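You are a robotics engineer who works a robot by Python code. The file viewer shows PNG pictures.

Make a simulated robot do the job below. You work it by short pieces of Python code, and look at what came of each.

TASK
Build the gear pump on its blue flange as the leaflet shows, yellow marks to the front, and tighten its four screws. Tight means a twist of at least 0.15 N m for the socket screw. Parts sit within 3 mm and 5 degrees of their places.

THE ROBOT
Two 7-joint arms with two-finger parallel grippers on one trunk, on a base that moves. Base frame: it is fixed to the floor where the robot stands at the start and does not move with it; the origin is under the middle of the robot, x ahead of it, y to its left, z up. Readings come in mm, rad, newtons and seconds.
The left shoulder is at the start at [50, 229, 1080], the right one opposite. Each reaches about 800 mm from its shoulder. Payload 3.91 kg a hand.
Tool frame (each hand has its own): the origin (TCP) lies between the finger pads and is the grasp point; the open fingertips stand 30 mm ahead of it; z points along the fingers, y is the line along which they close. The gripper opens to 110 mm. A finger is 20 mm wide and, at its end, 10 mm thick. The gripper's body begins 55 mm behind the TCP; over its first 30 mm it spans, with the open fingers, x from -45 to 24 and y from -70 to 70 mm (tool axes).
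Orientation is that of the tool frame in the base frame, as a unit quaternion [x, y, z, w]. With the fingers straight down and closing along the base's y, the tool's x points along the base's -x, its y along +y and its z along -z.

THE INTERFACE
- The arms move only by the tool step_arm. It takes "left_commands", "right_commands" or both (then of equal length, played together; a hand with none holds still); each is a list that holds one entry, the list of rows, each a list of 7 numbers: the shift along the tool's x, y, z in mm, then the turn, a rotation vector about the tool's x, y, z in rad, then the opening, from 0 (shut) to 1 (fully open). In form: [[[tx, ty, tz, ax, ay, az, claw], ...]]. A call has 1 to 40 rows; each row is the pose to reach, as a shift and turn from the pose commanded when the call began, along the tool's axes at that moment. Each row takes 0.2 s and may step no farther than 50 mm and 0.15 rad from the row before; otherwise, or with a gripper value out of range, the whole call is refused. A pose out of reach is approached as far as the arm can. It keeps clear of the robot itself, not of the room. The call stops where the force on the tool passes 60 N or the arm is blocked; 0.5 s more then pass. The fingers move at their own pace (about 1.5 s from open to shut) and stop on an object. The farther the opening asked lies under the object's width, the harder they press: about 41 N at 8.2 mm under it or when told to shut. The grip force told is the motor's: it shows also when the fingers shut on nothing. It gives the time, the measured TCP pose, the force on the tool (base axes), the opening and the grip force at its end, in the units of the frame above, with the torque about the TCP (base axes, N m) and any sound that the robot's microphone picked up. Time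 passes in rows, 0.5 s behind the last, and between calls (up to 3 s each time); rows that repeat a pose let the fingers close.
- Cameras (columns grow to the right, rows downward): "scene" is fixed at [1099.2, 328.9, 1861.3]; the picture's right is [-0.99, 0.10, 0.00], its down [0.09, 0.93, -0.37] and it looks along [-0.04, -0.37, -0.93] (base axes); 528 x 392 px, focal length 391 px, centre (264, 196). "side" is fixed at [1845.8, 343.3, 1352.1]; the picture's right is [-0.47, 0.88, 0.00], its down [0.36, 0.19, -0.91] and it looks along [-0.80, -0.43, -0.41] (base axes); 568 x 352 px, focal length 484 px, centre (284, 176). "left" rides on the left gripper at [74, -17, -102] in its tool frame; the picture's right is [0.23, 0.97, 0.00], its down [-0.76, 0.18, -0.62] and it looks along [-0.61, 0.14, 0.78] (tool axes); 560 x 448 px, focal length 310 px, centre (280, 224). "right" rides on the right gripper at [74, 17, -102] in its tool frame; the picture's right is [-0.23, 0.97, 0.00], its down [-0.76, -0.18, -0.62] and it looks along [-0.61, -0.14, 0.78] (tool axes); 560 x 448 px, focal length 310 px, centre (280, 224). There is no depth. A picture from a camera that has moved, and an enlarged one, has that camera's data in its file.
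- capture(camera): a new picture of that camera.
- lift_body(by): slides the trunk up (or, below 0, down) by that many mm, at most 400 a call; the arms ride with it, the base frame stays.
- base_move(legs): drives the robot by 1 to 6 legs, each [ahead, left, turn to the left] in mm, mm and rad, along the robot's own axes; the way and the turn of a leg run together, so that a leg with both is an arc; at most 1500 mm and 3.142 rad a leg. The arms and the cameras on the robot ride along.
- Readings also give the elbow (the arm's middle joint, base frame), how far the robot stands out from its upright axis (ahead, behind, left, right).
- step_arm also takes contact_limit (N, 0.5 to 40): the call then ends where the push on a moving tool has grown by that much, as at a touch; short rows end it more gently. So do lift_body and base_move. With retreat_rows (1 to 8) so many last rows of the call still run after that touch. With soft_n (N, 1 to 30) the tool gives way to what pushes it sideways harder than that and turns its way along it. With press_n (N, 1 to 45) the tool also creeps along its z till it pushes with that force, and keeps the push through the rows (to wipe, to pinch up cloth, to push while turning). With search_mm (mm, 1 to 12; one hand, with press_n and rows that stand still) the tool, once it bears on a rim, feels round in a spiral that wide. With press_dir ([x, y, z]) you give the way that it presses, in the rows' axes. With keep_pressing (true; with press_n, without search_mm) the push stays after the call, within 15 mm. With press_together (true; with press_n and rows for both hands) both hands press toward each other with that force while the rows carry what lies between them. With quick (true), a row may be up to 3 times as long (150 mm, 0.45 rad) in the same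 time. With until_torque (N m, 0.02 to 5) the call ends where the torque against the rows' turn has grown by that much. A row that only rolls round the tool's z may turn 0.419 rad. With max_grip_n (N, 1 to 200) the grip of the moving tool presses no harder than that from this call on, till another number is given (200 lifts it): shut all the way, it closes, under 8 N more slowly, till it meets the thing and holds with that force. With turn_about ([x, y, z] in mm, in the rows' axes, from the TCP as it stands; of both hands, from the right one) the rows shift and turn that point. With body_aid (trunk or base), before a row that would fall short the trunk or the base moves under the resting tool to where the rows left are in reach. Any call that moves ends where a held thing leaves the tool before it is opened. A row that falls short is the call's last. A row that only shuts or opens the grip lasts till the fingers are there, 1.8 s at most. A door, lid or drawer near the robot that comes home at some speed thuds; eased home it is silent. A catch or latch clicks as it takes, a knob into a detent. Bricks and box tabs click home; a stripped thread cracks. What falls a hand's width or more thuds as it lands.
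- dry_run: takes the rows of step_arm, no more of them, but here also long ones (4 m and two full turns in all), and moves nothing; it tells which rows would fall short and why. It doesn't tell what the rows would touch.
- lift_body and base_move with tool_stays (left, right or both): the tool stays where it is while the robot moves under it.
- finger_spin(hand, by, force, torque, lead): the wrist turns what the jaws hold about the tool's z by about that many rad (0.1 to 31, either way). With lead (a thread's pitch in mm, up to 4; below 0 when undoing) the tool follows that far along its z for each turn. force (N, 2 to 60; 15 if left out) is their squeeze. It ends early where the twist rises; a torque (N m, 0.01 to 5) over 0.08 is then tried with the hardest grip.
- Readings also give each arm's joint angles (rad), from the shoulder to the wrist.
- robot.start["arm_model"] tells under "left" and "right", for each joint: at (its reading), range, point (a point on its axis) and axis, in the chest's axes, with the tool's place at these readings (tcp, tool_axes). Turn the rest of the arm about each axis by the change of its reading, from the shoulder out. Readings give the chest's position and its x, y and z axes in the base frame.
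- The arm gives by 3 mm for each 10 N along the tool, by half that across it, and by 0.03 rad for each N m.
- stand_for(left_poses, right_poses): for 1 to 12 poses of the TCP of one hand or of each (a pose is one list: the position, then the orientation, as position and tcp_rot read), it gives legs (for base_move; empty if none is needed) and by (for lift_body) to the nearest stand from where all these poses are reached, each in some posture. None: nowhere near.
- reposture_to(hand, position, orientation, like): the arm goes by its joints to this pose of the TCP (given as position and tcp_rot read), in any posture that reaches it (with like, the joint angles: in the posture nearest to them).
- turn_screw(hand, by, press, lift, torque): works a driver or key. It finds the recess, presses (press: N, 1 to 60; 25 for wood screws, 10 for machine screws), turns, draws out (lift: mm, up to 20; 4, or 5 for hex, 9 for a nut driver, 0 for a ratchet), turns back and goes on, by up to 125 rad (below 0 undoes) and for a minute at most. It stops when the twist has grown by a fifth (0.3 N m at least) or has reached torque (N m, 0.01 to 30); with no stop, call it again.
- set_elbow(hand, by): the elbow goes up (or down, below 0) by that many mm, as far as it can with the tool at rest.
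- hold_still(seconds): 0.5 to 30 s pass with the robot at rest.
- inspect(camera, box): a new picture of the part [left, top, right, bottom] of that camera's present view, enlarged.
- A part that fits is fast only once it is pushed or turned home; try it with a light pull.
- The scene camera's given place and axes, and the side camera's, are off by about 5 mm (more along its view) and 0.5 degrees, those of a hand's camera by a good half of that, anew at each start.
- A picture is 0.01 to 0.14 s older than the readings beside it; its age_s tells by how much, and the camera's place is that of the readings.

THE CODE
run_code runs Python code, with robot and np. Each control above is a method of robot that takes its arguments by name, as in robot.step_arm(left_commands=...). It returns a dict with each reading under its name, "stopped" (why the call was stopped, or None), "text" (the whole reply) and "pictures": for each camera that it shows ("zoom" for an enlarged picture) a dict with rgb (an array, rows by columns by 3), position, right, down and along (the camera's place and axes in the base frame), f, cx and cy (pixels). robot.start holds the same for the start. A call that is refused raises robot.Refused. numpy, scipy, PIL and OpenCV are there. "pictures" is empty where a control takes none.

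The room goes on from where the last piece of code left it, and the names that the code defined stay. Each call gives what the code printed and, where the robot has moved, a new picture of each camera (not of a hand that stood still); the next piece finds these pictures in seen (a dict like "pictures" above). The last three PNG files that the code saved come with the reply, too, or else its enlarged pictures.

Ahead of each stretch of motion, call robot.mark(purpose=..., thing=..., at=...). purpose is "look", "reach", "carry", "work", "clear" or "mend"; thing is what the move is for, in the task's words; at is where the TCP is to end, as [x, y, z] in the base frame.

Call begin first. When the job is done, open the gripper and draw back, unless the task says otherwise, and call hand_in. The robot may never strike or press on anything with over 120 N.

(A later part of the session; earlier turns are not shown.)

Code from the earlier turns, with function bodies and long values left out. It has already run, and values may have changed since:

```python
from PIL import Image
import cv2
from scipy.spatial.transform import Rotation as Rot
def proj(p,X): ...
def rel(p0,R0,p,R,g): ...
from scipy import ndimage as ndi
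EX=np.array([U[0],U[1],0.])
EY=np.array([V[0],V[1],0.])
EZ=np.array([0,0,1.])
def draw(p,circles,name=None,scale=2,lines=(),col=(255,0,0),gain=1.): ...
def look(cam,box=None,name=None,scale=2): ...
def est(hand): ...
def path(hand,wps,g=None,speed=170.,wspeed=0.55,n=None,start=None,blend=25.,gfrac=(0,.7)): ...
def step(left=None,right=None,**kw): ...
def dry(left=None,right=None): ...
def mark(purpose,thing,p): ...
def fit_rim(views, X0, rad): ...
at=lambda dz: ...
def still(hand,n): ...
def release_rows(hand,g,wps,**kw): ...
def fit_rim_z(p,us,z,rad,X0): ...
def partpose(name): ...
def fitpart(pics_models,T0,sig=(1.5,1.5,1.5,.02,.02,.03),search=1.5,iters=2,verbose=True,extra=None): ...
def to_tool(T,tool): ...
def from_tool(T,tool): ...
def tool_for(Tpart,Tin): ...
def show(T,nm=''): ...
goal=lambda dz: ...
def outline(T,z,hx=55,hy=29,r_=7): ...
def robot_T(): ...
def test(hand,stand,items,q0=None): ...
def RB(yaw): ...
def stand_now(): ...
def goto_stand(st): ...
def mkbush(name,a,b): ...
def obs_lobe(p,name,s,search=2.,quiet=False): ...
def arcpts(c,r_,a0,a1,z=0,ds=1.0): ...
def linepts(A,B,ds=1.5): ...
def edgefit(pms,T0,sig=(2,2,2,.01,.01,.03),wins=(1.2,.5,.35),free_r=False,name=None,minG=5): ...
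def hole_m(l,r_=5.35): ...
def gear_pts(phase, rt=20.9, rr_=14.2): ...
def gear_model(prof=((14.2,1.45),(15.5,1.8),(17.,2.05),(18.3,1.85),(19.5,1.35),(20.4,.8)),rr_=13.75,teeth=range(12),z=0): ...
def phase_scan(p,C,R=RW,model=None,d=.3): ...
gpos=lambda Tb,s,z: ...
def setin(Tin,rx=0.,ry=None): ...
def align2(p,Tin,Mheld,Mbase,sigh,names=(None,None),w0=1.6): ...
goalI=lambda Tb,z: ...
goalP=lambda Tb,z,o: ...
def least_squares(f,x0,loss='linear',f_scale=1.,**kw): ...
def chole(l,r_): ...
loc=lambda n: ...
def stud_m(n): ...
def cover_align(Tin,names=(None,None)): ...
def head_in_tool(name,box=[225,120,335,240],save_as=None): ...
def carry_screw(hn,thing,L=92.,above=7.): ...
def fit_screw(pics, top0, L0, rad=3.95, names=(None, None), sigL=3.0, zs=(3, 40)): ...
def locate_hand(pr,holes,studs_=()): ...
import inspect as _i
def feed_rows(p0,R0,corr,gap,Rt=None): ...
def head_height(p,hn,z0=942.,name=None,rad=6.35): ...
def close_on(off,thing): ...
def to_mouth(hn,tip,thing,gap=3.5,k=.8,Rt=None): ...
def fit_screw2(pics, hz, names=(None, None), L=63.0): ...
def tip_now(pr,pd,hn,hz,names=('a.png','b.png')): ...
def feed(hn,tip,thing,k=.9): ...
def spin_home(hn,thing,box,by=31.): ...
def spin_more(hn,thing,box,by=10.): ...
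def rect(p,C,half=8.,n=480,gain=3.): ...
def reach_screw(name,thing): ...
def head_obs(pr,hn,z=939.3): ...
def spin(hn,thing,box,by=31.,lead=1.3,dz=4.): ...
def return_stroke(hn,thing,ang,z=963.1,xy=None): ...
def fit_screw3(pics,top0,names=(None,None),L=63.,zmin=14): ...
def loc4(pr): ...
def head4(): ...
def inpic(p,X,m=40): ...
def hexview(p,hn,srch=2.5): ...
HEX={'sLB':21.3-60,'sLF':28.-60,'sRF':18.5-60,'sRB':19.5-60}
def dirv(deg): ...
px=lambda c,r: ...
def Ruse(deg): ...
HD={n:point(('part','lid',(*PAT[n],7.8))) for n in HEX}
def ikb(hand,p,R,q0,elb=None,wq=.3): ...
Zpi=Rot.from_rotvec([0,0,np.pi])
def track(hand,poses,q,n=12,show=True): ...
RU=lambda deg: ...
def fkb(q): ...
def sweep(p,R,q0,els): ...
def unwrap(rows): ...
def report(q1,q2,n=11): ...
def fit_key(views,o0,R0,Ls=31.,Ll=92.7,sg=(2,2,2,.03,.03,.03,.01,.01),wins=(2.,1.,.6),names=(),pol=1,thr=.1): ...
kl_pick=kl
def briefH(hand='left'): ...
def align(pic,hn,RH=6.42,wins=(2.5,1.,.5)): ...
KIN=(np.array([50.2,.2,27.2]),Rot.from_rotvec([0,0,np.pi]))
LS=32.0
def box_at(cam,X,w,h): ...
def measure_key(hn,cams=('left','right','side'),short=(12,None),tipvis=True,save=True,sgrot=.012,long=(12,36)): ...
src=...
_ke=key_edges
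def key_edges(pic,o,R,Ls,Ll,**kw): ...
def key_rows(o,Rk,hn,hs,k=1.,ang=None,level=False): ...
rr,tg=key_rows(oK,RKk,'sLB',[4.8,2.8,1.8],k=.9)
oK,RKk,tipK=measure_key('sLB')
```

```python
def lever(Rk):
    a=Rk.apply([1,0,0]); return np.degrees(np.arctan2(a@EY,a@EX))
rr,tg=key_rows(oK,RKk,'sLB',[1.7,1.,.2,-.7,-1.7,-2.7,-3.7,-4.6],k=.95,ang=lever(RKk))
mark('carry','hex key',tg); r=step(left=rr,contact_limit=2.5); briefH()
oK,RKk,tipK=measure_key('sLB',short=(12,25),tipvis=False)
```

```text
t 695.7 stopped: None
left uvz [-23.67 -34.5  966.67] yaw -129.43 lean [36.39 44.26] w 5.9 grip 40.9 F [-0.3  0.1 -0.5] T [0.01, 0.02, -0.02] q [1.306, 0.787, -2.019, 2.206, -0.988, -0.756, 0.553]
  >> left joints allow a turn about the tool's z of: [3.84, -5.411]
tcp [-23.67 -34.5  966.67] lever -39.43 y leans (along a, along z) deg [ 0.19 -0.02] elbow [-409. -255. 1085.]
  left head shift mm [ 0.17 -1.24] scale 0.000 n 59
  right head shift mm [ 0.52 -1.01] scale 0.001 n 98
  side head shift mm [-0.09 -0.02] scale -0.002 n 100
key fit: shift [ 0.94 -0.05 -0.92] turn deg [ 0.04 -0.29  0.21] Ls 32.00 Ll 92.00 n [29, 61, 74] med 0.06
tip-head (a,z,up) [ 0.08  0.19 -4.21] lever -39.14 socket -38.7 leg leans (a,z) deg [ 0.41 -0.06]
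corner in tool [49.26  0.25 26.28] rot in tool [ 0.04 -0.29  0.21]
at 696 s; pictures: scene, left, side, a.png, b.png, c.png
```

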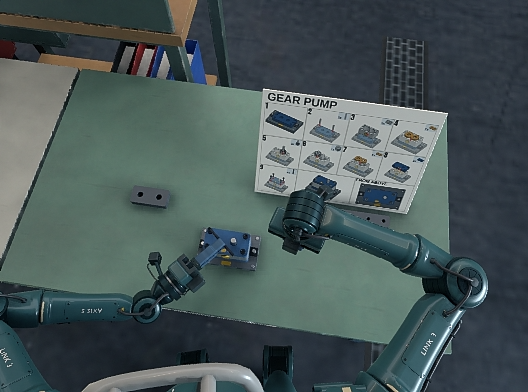

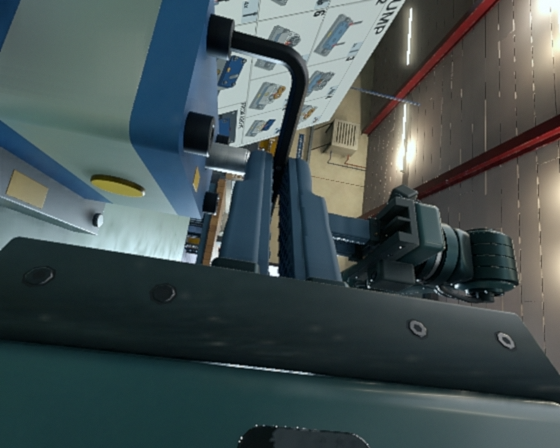

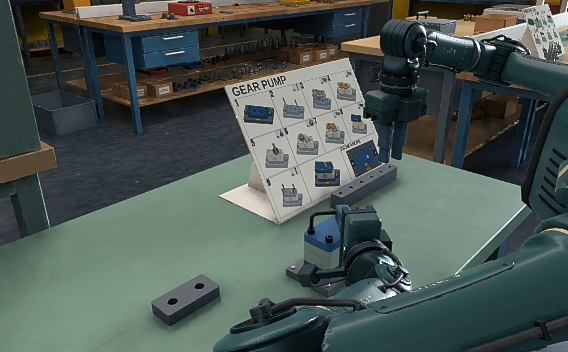

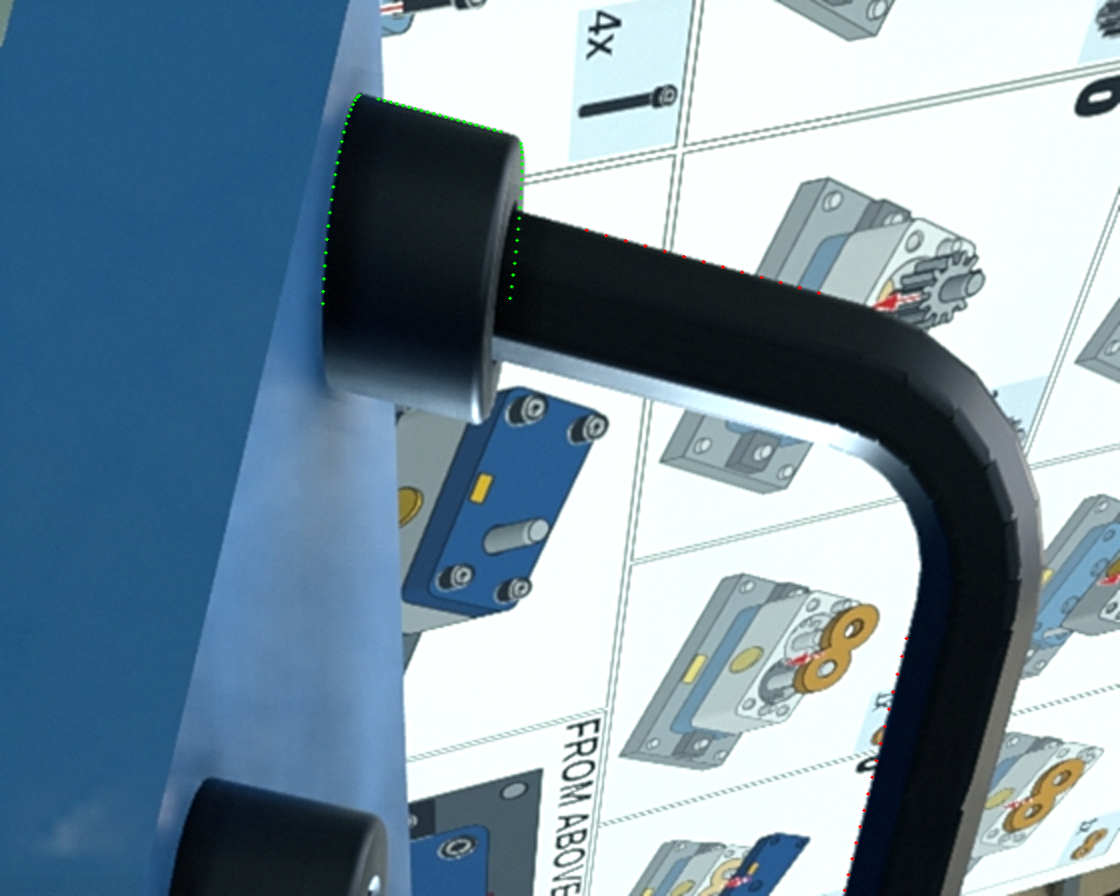

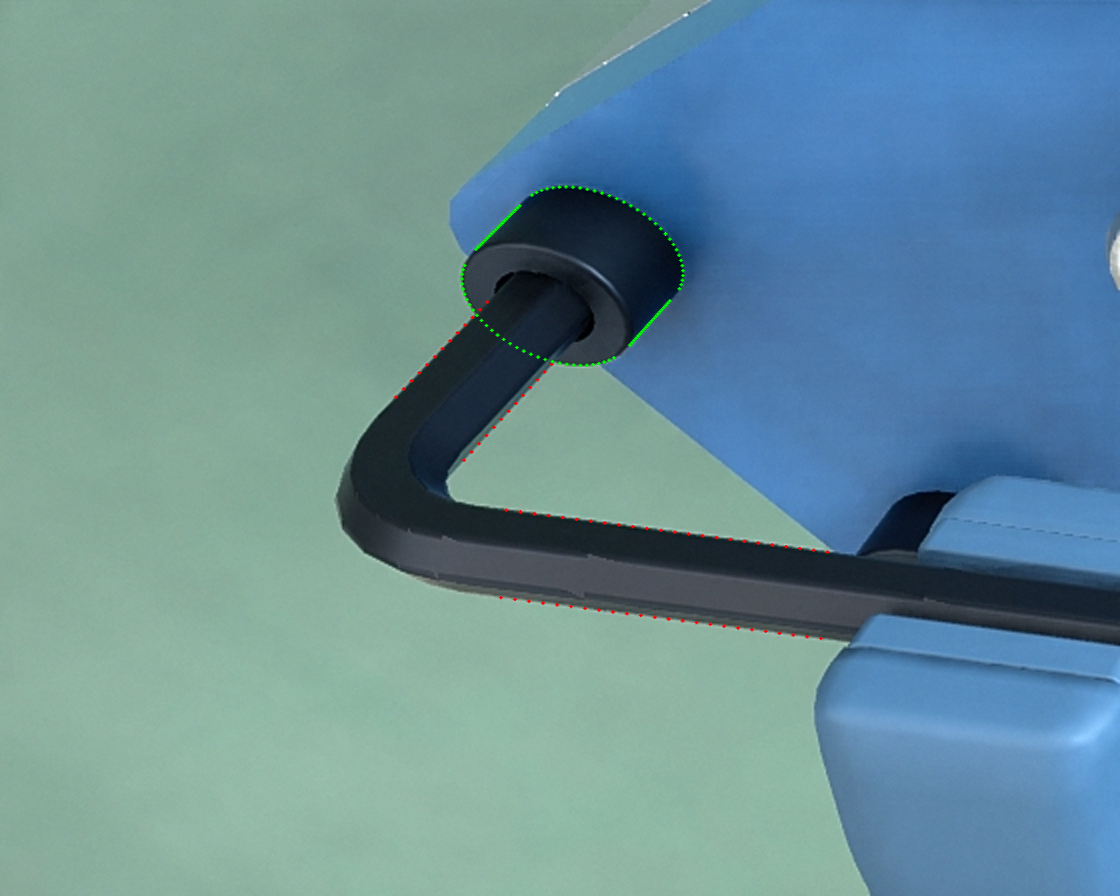

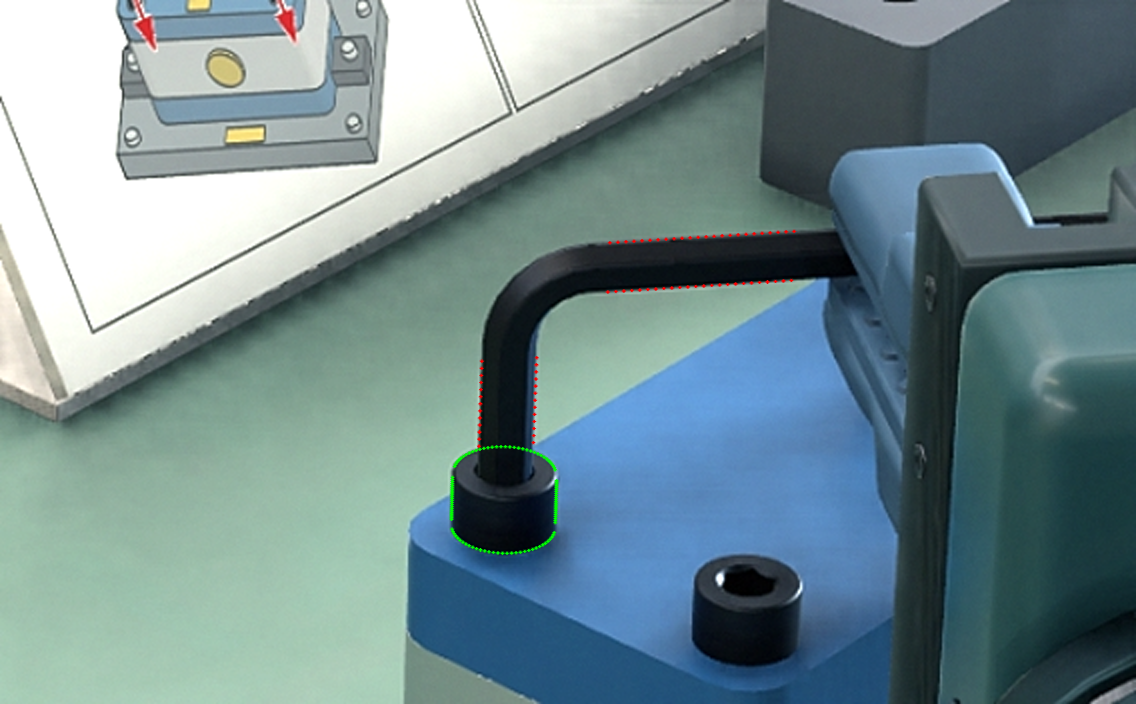

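```python
PIV=np.array([50.,0,26.8])
def turn_rows(deg,stepdeg=1.5,lead=1.4,down=.3):
    n=int(round(deg/stepdeg)); rows=[]
    for i in range(1,n+1):
        a=np.radians(deg*i/n); Rr=Rot.from_rotvec([0,-a,0]); f=min(1,i/4)
        t=PIV-Rr.apply(PIV)+Rr.apply([0,-down*f,-lead*f])
        rows.append([*map(float,t),0,-float(a),0,0.])
    return rows
def torque(hn,r):
    p,R=est('left'); F=np.array(r.get('left_mean force',r['left_wrist_force'])); T=np.array(r['left_ft_torque']); arm=-R.apply(PIV)
    print('force in tool',R.inv().apply(F).round(2),'couple %.2f'%T[2],'twist on screw %.3f N m'%(np.cross(arm,F)[2]/1000+T[2]))
rr=turn_rows(12.); p,R=est('left')
mark('work','screw 1',p+R.apply(rr[-1][:3])); r=step(left=rr,contact_limit=6); briefH(); torque('sLB',r)
oK,RKk,tipK=measure_key('sLB',short=(12,25),tipvis=False,sgrot=.04)
```

```text
t 698.0 stopped: stopped in row 8 (left hand): the force on the tool changed by as much as was asked; the commanded pose now lies on the row's line, as far along as the tool got
left uvz [-33.31 -37.21 966.51] yaw -140.08 lean [43.94 36.77] w 5.9 grip 40.7 F [ 0.8  1.2 -0.2] T [-0.02, 0.02, -0.08] q [1.306, 0.876, -1.97, 2.138, -1.363, -0.499, 0.929]
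  >> left joints allow a turn about the tool's z of: [4.014, -5.411]
  >> stopped in row 8 (left hand): the force on the tool changed by as much as was asked; the commanded pose now lies on the row's line, as far along as the tool got
tcp [-33.31 -37.21 966.51] lever -50.08 y leans (along a, along z) deg [-0.16 -0.01] elbow [-429. -278. 1089.]
force in tool [ 0.43 -0.2   1.42] couple -0.08 twist on screw -0.020 N m
  left head shift mm [-0.57 -1.28] scale -0.001 n 54
  right head shift mm [ 0.5 -1. ] scale 0.001 n 97
  side head shift mm [-0.08 -0.02] scale -0.002 n 100
key fit: shift [ 0.9  -0.69 -1.73] turn deg [ 0.57 -2.21  0.39] Ls 32.00 Ll 92.00 n [29, 70, 68] med 0.07
tip-head (a,z,up) [-0.01  0.14 -4.03] lever -47.87 socket -38.7 leg leans (a,z) deg [ 0.22 -0.58]
corner in tool [49.3   0.89 25.47] rot in tool [ 0.57 -2.21  0.39]
at 698 s; pictures: scene, left, side, a.png, b.png, c.png
```

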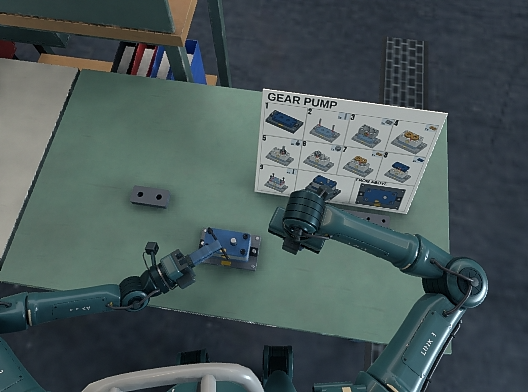

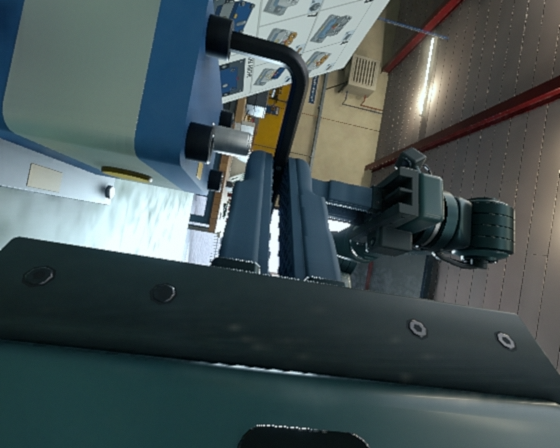

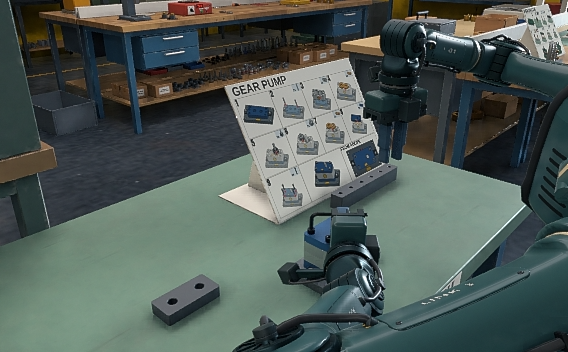

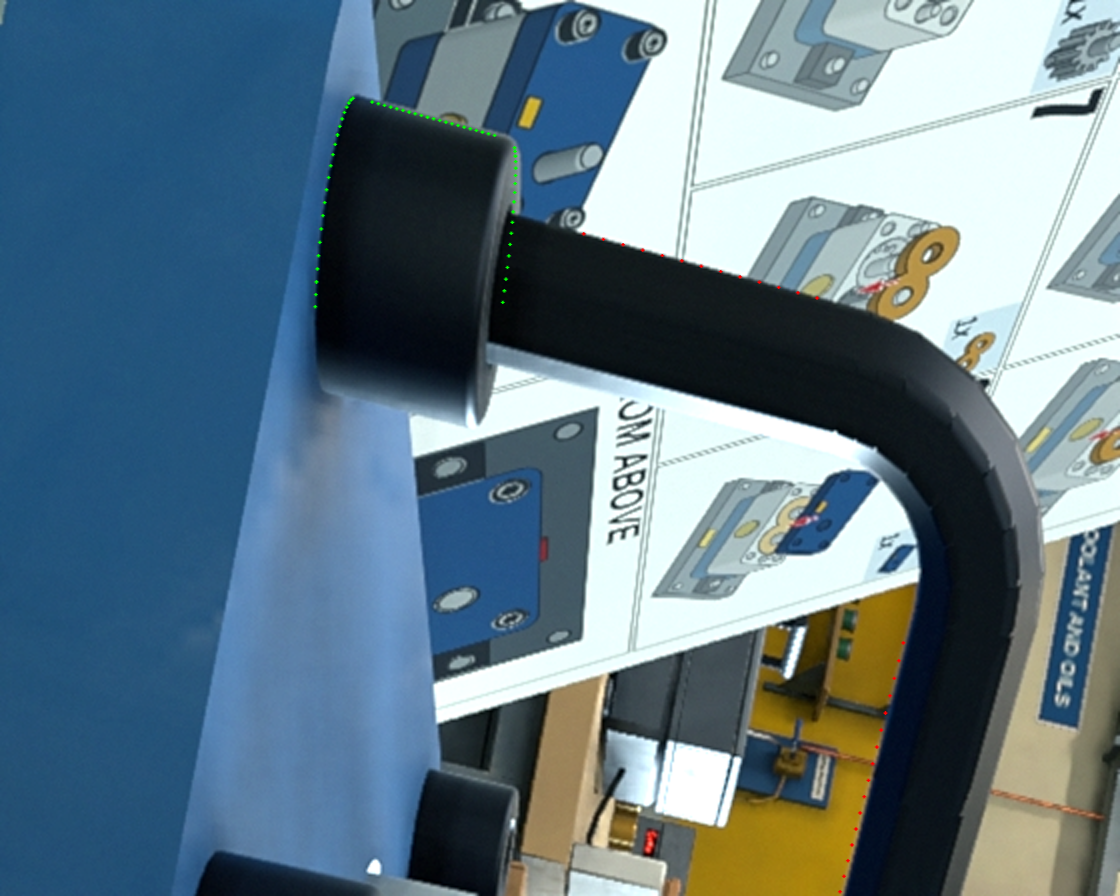

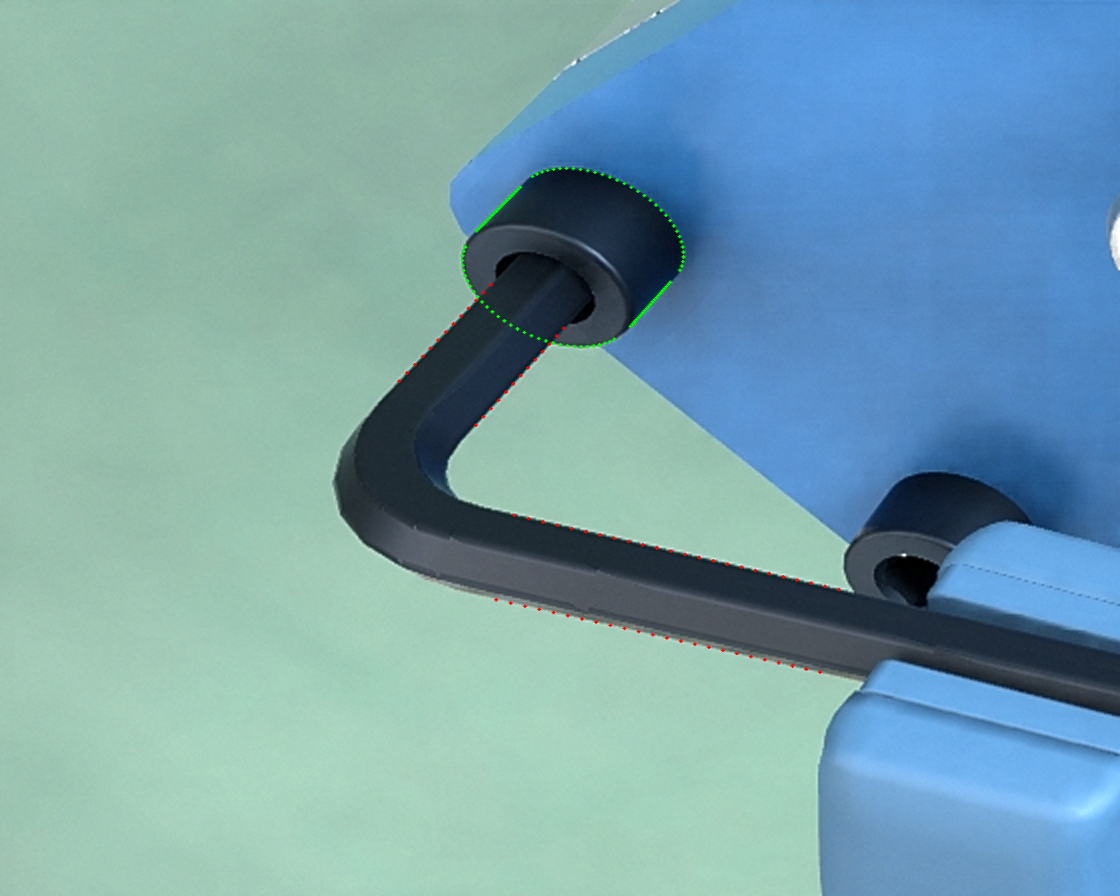

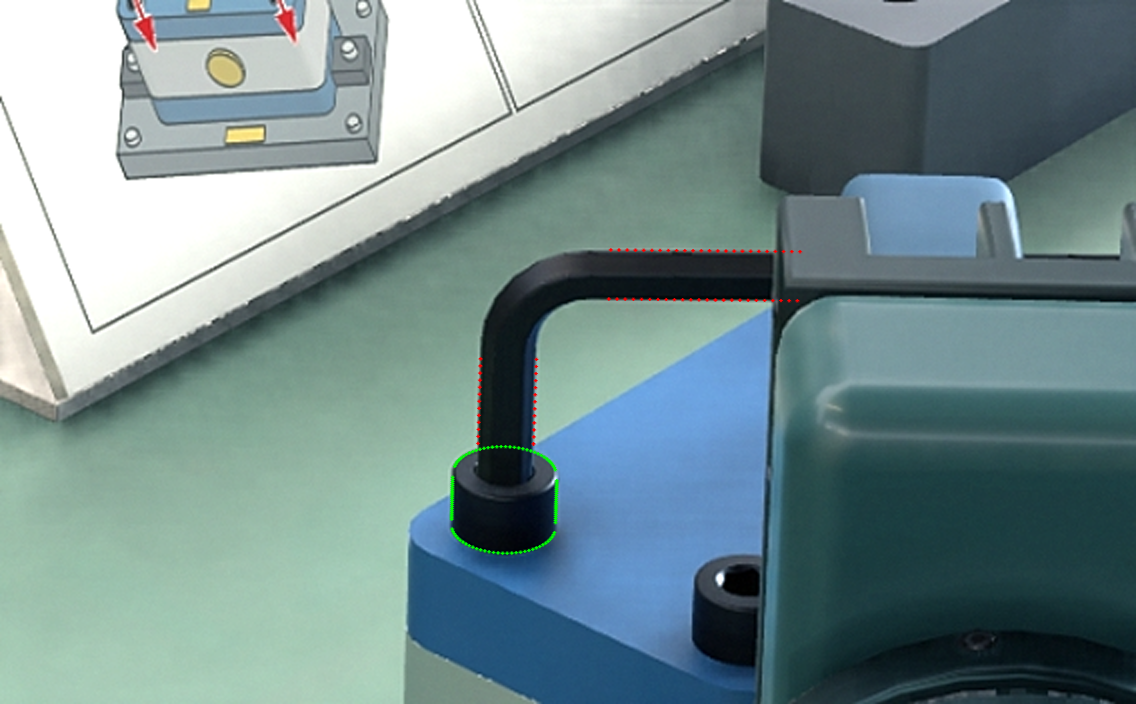

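```python
k2=look('left',[150,0,430,235])
def crop(pic,u0,v0,u1,v1,s=6,gain=2.5):
    im=np.array(pic['rgb'])[v0:v1,u0:u1].astype(float); im=(255*np.clip(im*gain/255,0,1)**.7).astype(np.uint8)
    return cv2.resize(im,None,fx=s,fy=s,interpolation=cv2.INTER_CUBIC)
Image.fromarray(np.hstack([crop(q,215,260,305,400) for q in(kl_pick,k2)])).save('a.png')
p,R=est('left'); G=p+R.apply([0,0,27]); kr=look('right',box_at('right',G,80,64),'b.png'); ks=look('scene',box_at('scene',G,60,45),'c.png')
```

```text
at 698 s; pictures: a.png, b.png, c.png
```

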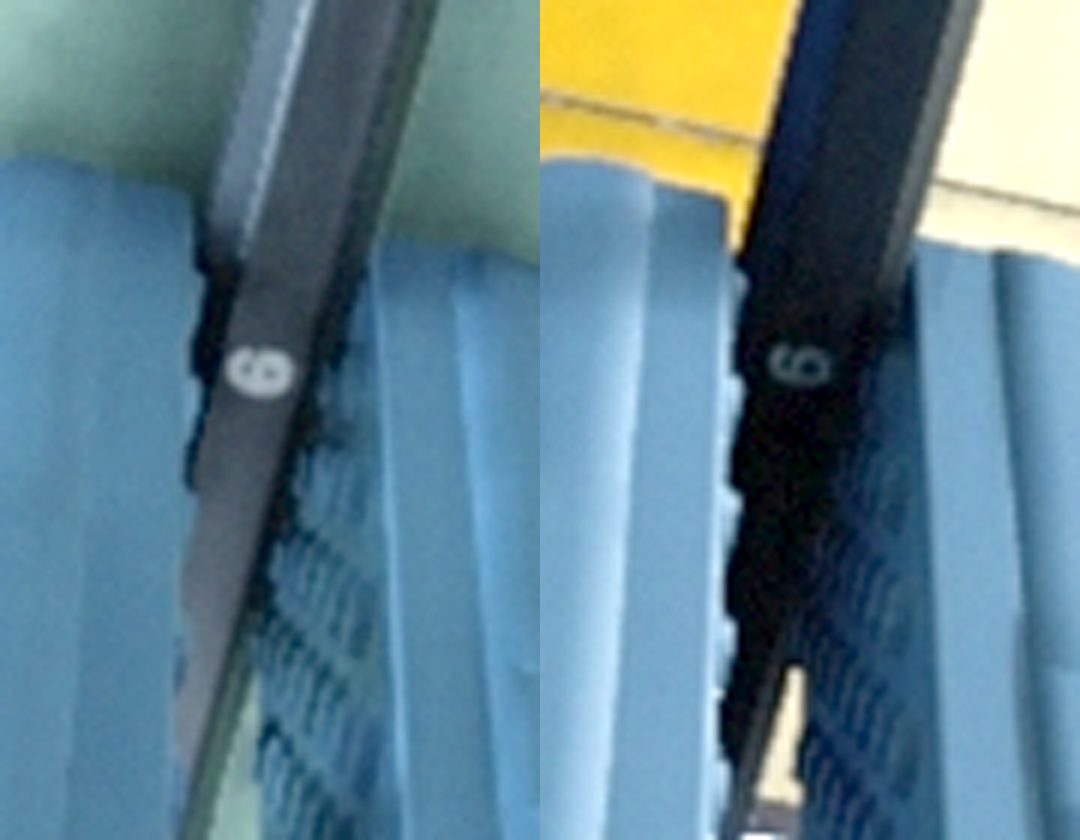

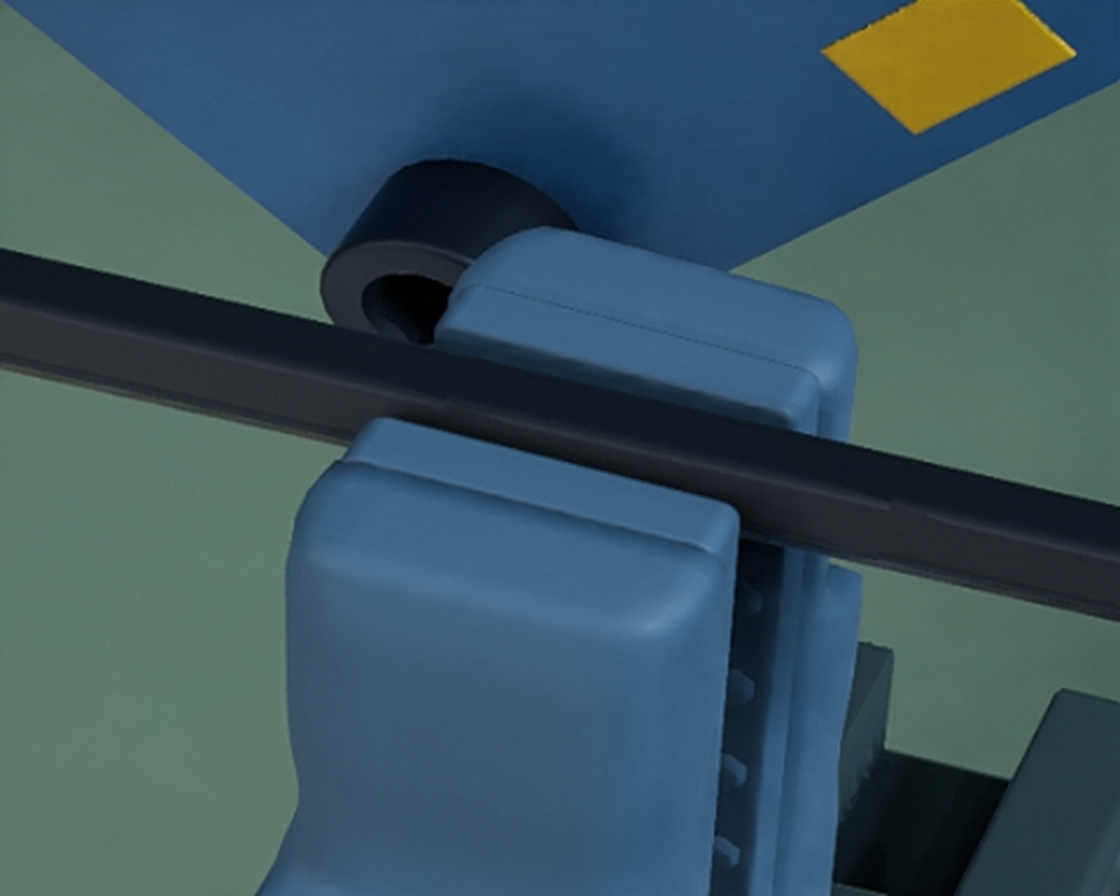

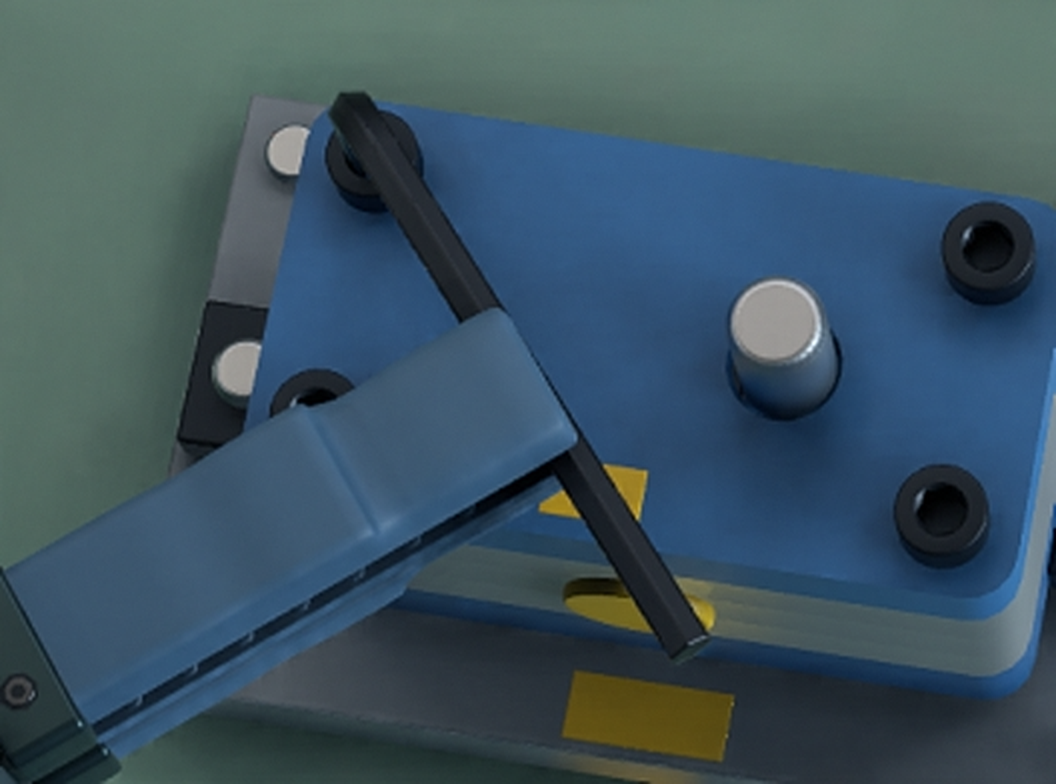

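```python
KIN=(np.array([50.0,.3,25.6]),Rot.from_rotvec([0,0,np.pi])*Rot.from_rotvec(np.radians([.3,-2.1,0])))
def hop(o,Rk,hn,thing,h=4.5,lift=9.,unload=0.,via=()):
    p,R=est('left'); tipT=R.inv().apply(o+Rk.apply([0,LS,0])-p); Rrel=R.inv()*Rk
    Rt=Ruse(HEX[hn])*Rot.from_rotvec([0,0,np.pi])*Rrel.inv(); tgt=HD[hn]+[0,0,h]-Rt.apply(tipT)
    p1=p+R.apply([0,0,unload]); up=p1+[0,0,lift+1.5]; rows=[]
    if unload: rows.append(rel(p,R,p1,R,0.))
    rows+=[rel(p,R,p1+[0,0,z],R,0.) for z in(1.5,4.)]
    over=np.array([tgt[0],tgt[1],max(up[2],tgt[2])])
    rest=path('left',[(up,R),*via,(over,Rt),(tgt,Rt)] if over[2]-tgt[2]>1 else [(up,R),*via,(tgt,Rt)],speed=60,wspeed=.4,blend=4,start=(p1+[0,0,4.],R))
    for w in rest: rows.append(rel(p,R,p1+[0,0,4.]+R.apply(w[:3]),R*Rot.from_rotvec(w[3:6]),0.))
    if dry(left=rows):
        mark('carry',thing,tgt); r=step(left=rows); briefH(); return r
r=hop(oK,RKk,'sLF','hex key')
oK,RKk,tipK=measure_key('sLF')
```

```text
dry: every row is in reach
t 700.0 stopped: stopped in row 8 (left hand): the held thing left the tool; the commanded pose is now the measured one
left uvz [-23.3  -59.52 977.12] yaw -129.58 lean [36.51 44.16] w 0.1 grip 31.9 F [-0.5  0.4 -0.3] T [-0.03, -0.02, -0.03] q [1.283, 0.834, -2.005, 2.304, -0.948, -0.77, 0.468]
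  >> left joints allow a turn about the tool's z of: [3.84, -5.411]
  >> stopped in row 8 (left hand): the held thing left the tool; the commanded pose is now the measured one
tcp [-23.3  -59.52 977.12] lever -39.58 y leans (along a, along z) deg [-0.11  0.2 ] elbow [-419. -271. 1082.]
  left head shift mm [-0.34 -0.68] scale 0.000 n 61
  right head shift mm [ 1.36 -1.68] scale 0.001 n 76
  side head shift mm [-0.14 -0.01] scale -0.002 n 106
key fit: shift [-0.77  0.74  0.17] turn deg [-4.3  -0.16 -0.77] Ls 32.00 Ll 92.00 n [12, 10, 7] med 0.12
tip-head (a,z,up) [-8.27  7.98  5.27] lever -37.30 socket -32.0 leg leans (a,z) deg [-0.87  4.2 ]
corner in tool [50.78 -0.44 25.74] rot in tool [-4.3  -0.16 -0.77]
at 702 s; pictures: scene, left, side, a.png, b.png, c.png
```

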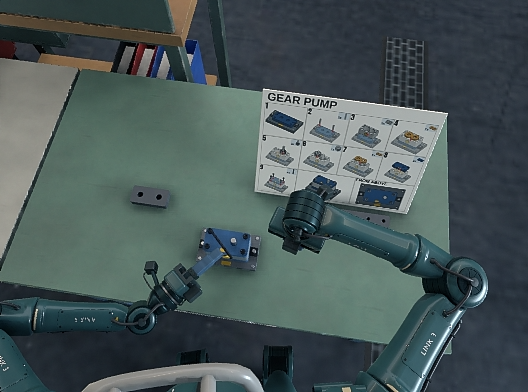

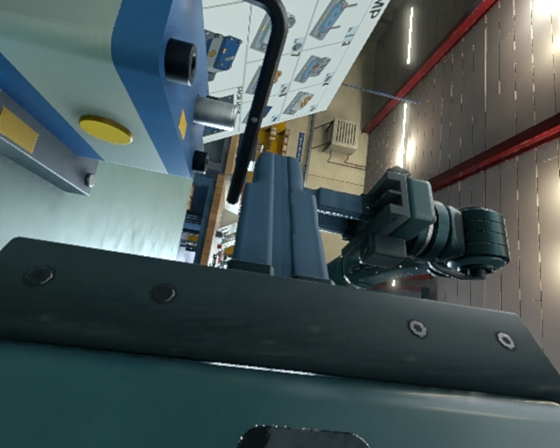

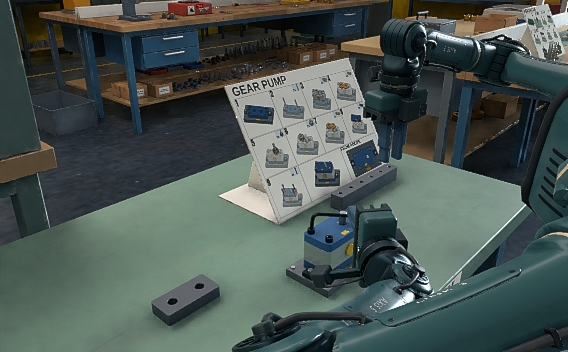

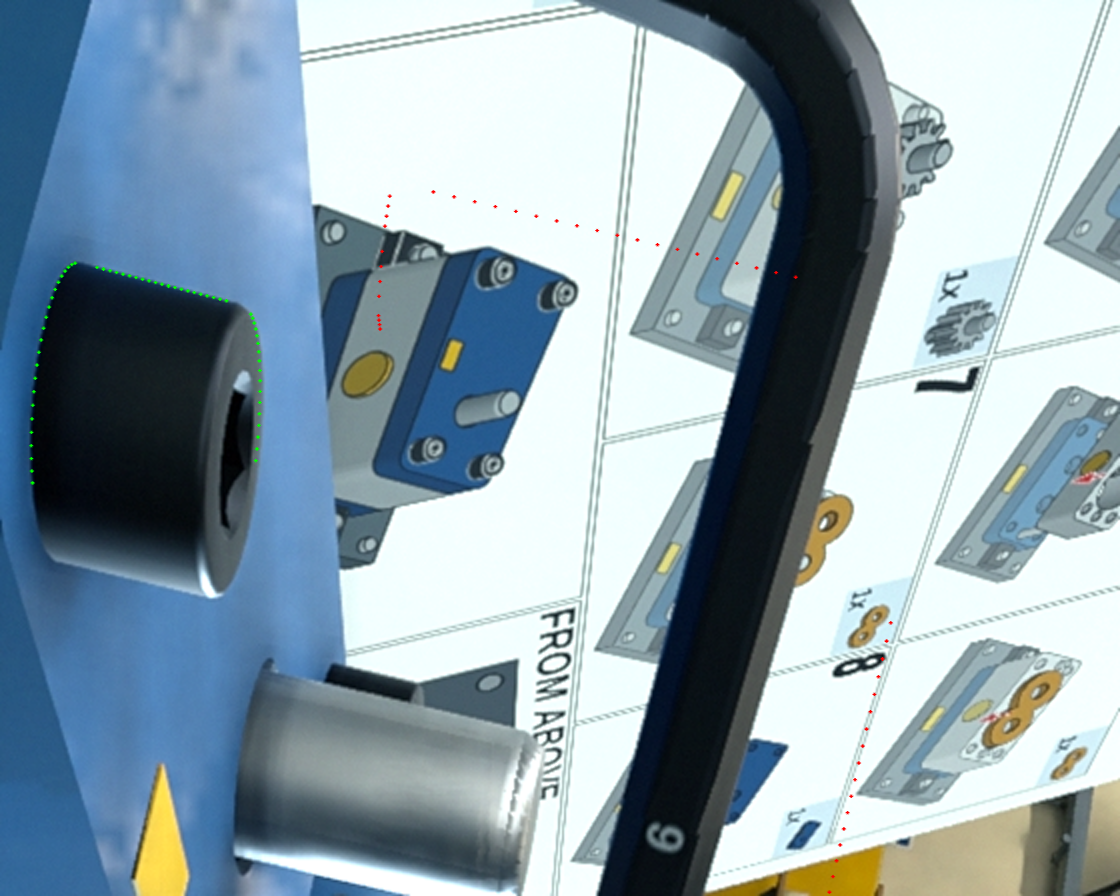

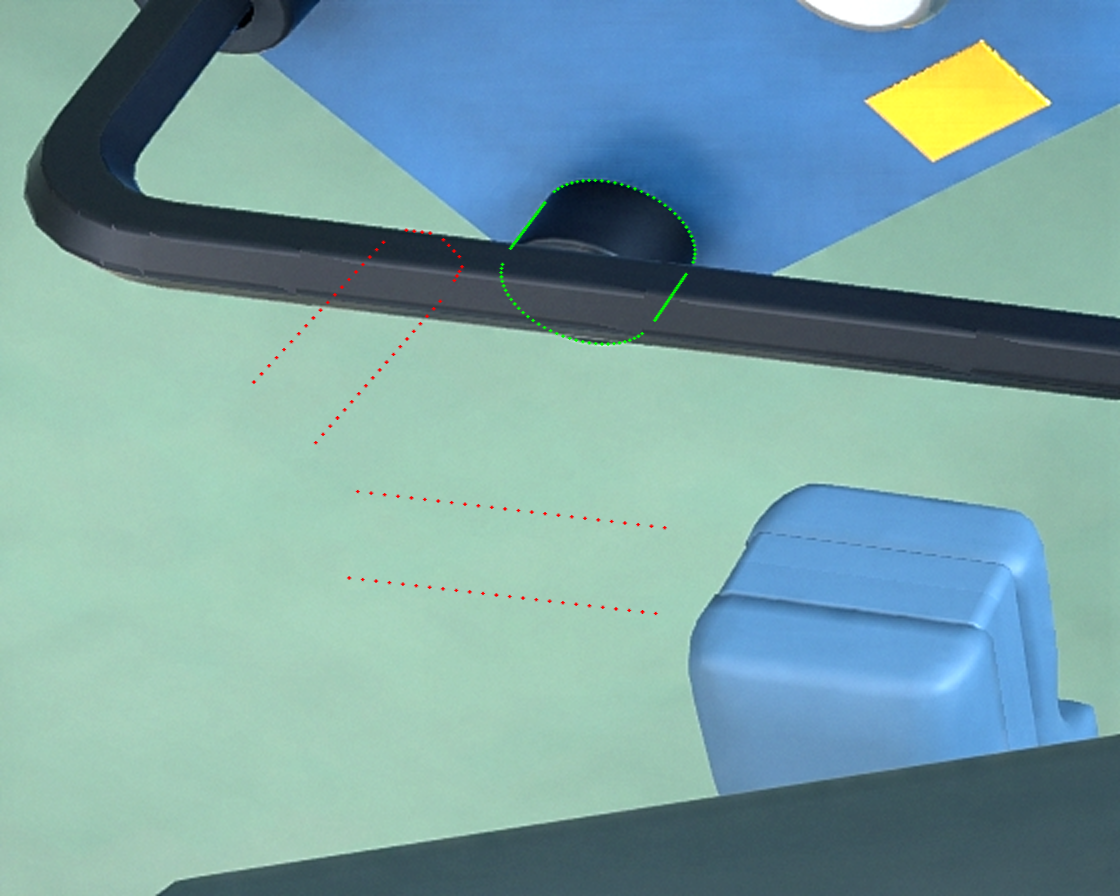

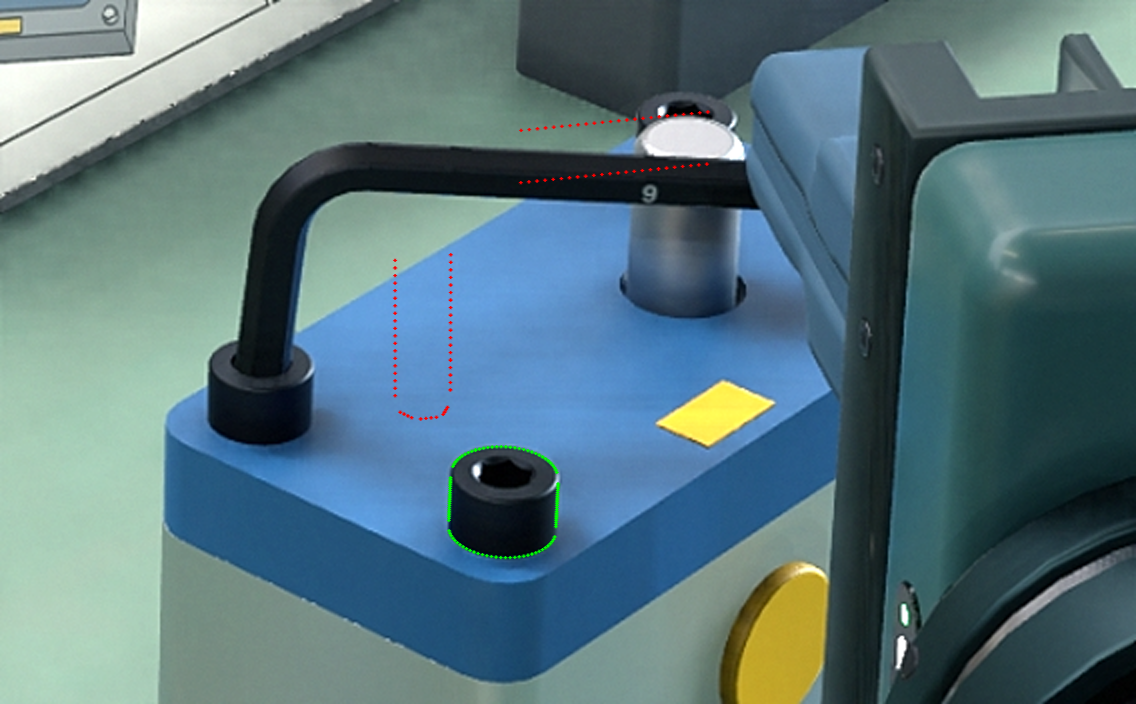

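```python
def views_for(hn,Rk,cams,short=(12,26),long=(12,88),tipvis=False,endvis=True,wide=1.):
    vs=[]
    for cam in cams:
        X=HD[hn]+[0,0,18]+Rk.apply([22*wide,0,0])
        box=box_at(cam,X,*{'right':(150,120),'left':(200,160),'side':(100,62),'scene':(72,54)}[cam])
        vs.append((align(look(cam,box),hn),dict(long_rng=long,short_rng=short,ends=(endvis,tipvis))))
    return vs
def show(vs,o,Rk):
    for (pic,kw),nm in zip(vs,('a.png','b.png','c.png')):
        im=draw(pic,[],gain=1.6)
        for pts,col in((proj(pic,key_edges(pic,o,Rk,LS,92.,**kw)[0]),(255,0,0)),(pic['_head'],(0,255,0))):
            for u in pts*2-.5: cv2.circle(im,(int(u[0]*16),int(u[1]*16)),18,col,-1,cv2.LINE_AA,4)
        Image.fromarray(im).save(nm)
def tell(o,Rk,hn):
    tip=o+Rk.apply([0,LS,0]); ang=lever(Rk); d=tip-HD[hn]; up=-Rk.apply([0,1,0])
    print('tip-head (a,z,up)',np.array([d@dirv(ang),d@dirv(ang+90),d[2]]).round(2),'lever %.2f'%ang,'socket',HEX[hn],'leg leans (a,z) deg',np.degrees([up@dirv(ang),up@dirv(ang+90)]).round(2))
RKEY=lambda deg:Ruse(deg)*Zpi
Rk=RKEY(-45)*Rot.from_rotvec([0,0,np.radians(4)]); o=HD['sLB']-[0,0,4.5]-Rk.apply([0,LS,0])
vs=views_for('sLB',Rk,('right','side','scene'),long=(12,60),endvis=False)
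o,Rk,_,_=fit_key(vs,o,Rk,LS,92.,sg=(2,2,2,.08,.08,.08,.01,.01),wins=(4,3,2,1,.6)); show(vs,o,Rk); tell(o,Rk,'sLB')
```

```text
right head shift mm [ 1.6  -1.69] scale -0.003 n 97
  side head shift mm [-0.12 -0.08] scale -0.001 n 97
  scene head shift mm [-0.   -0.24] scale 0.003 n 87
key fit: shift [ 0.75 -0.48  0.28] turn deg [ 1.93 -1.47  1.07] Ls 32.00 Ll 92.00 n [121, 119, 116] med 0.09
tip-head (a,z,up) [ 0.21  1.34 -4.01] lever -43.50 socket -38.7 leg leans (a,z) deg [ 5.04 -2.04]
at 702 s; pictures: a.png, b.png, c.png
```

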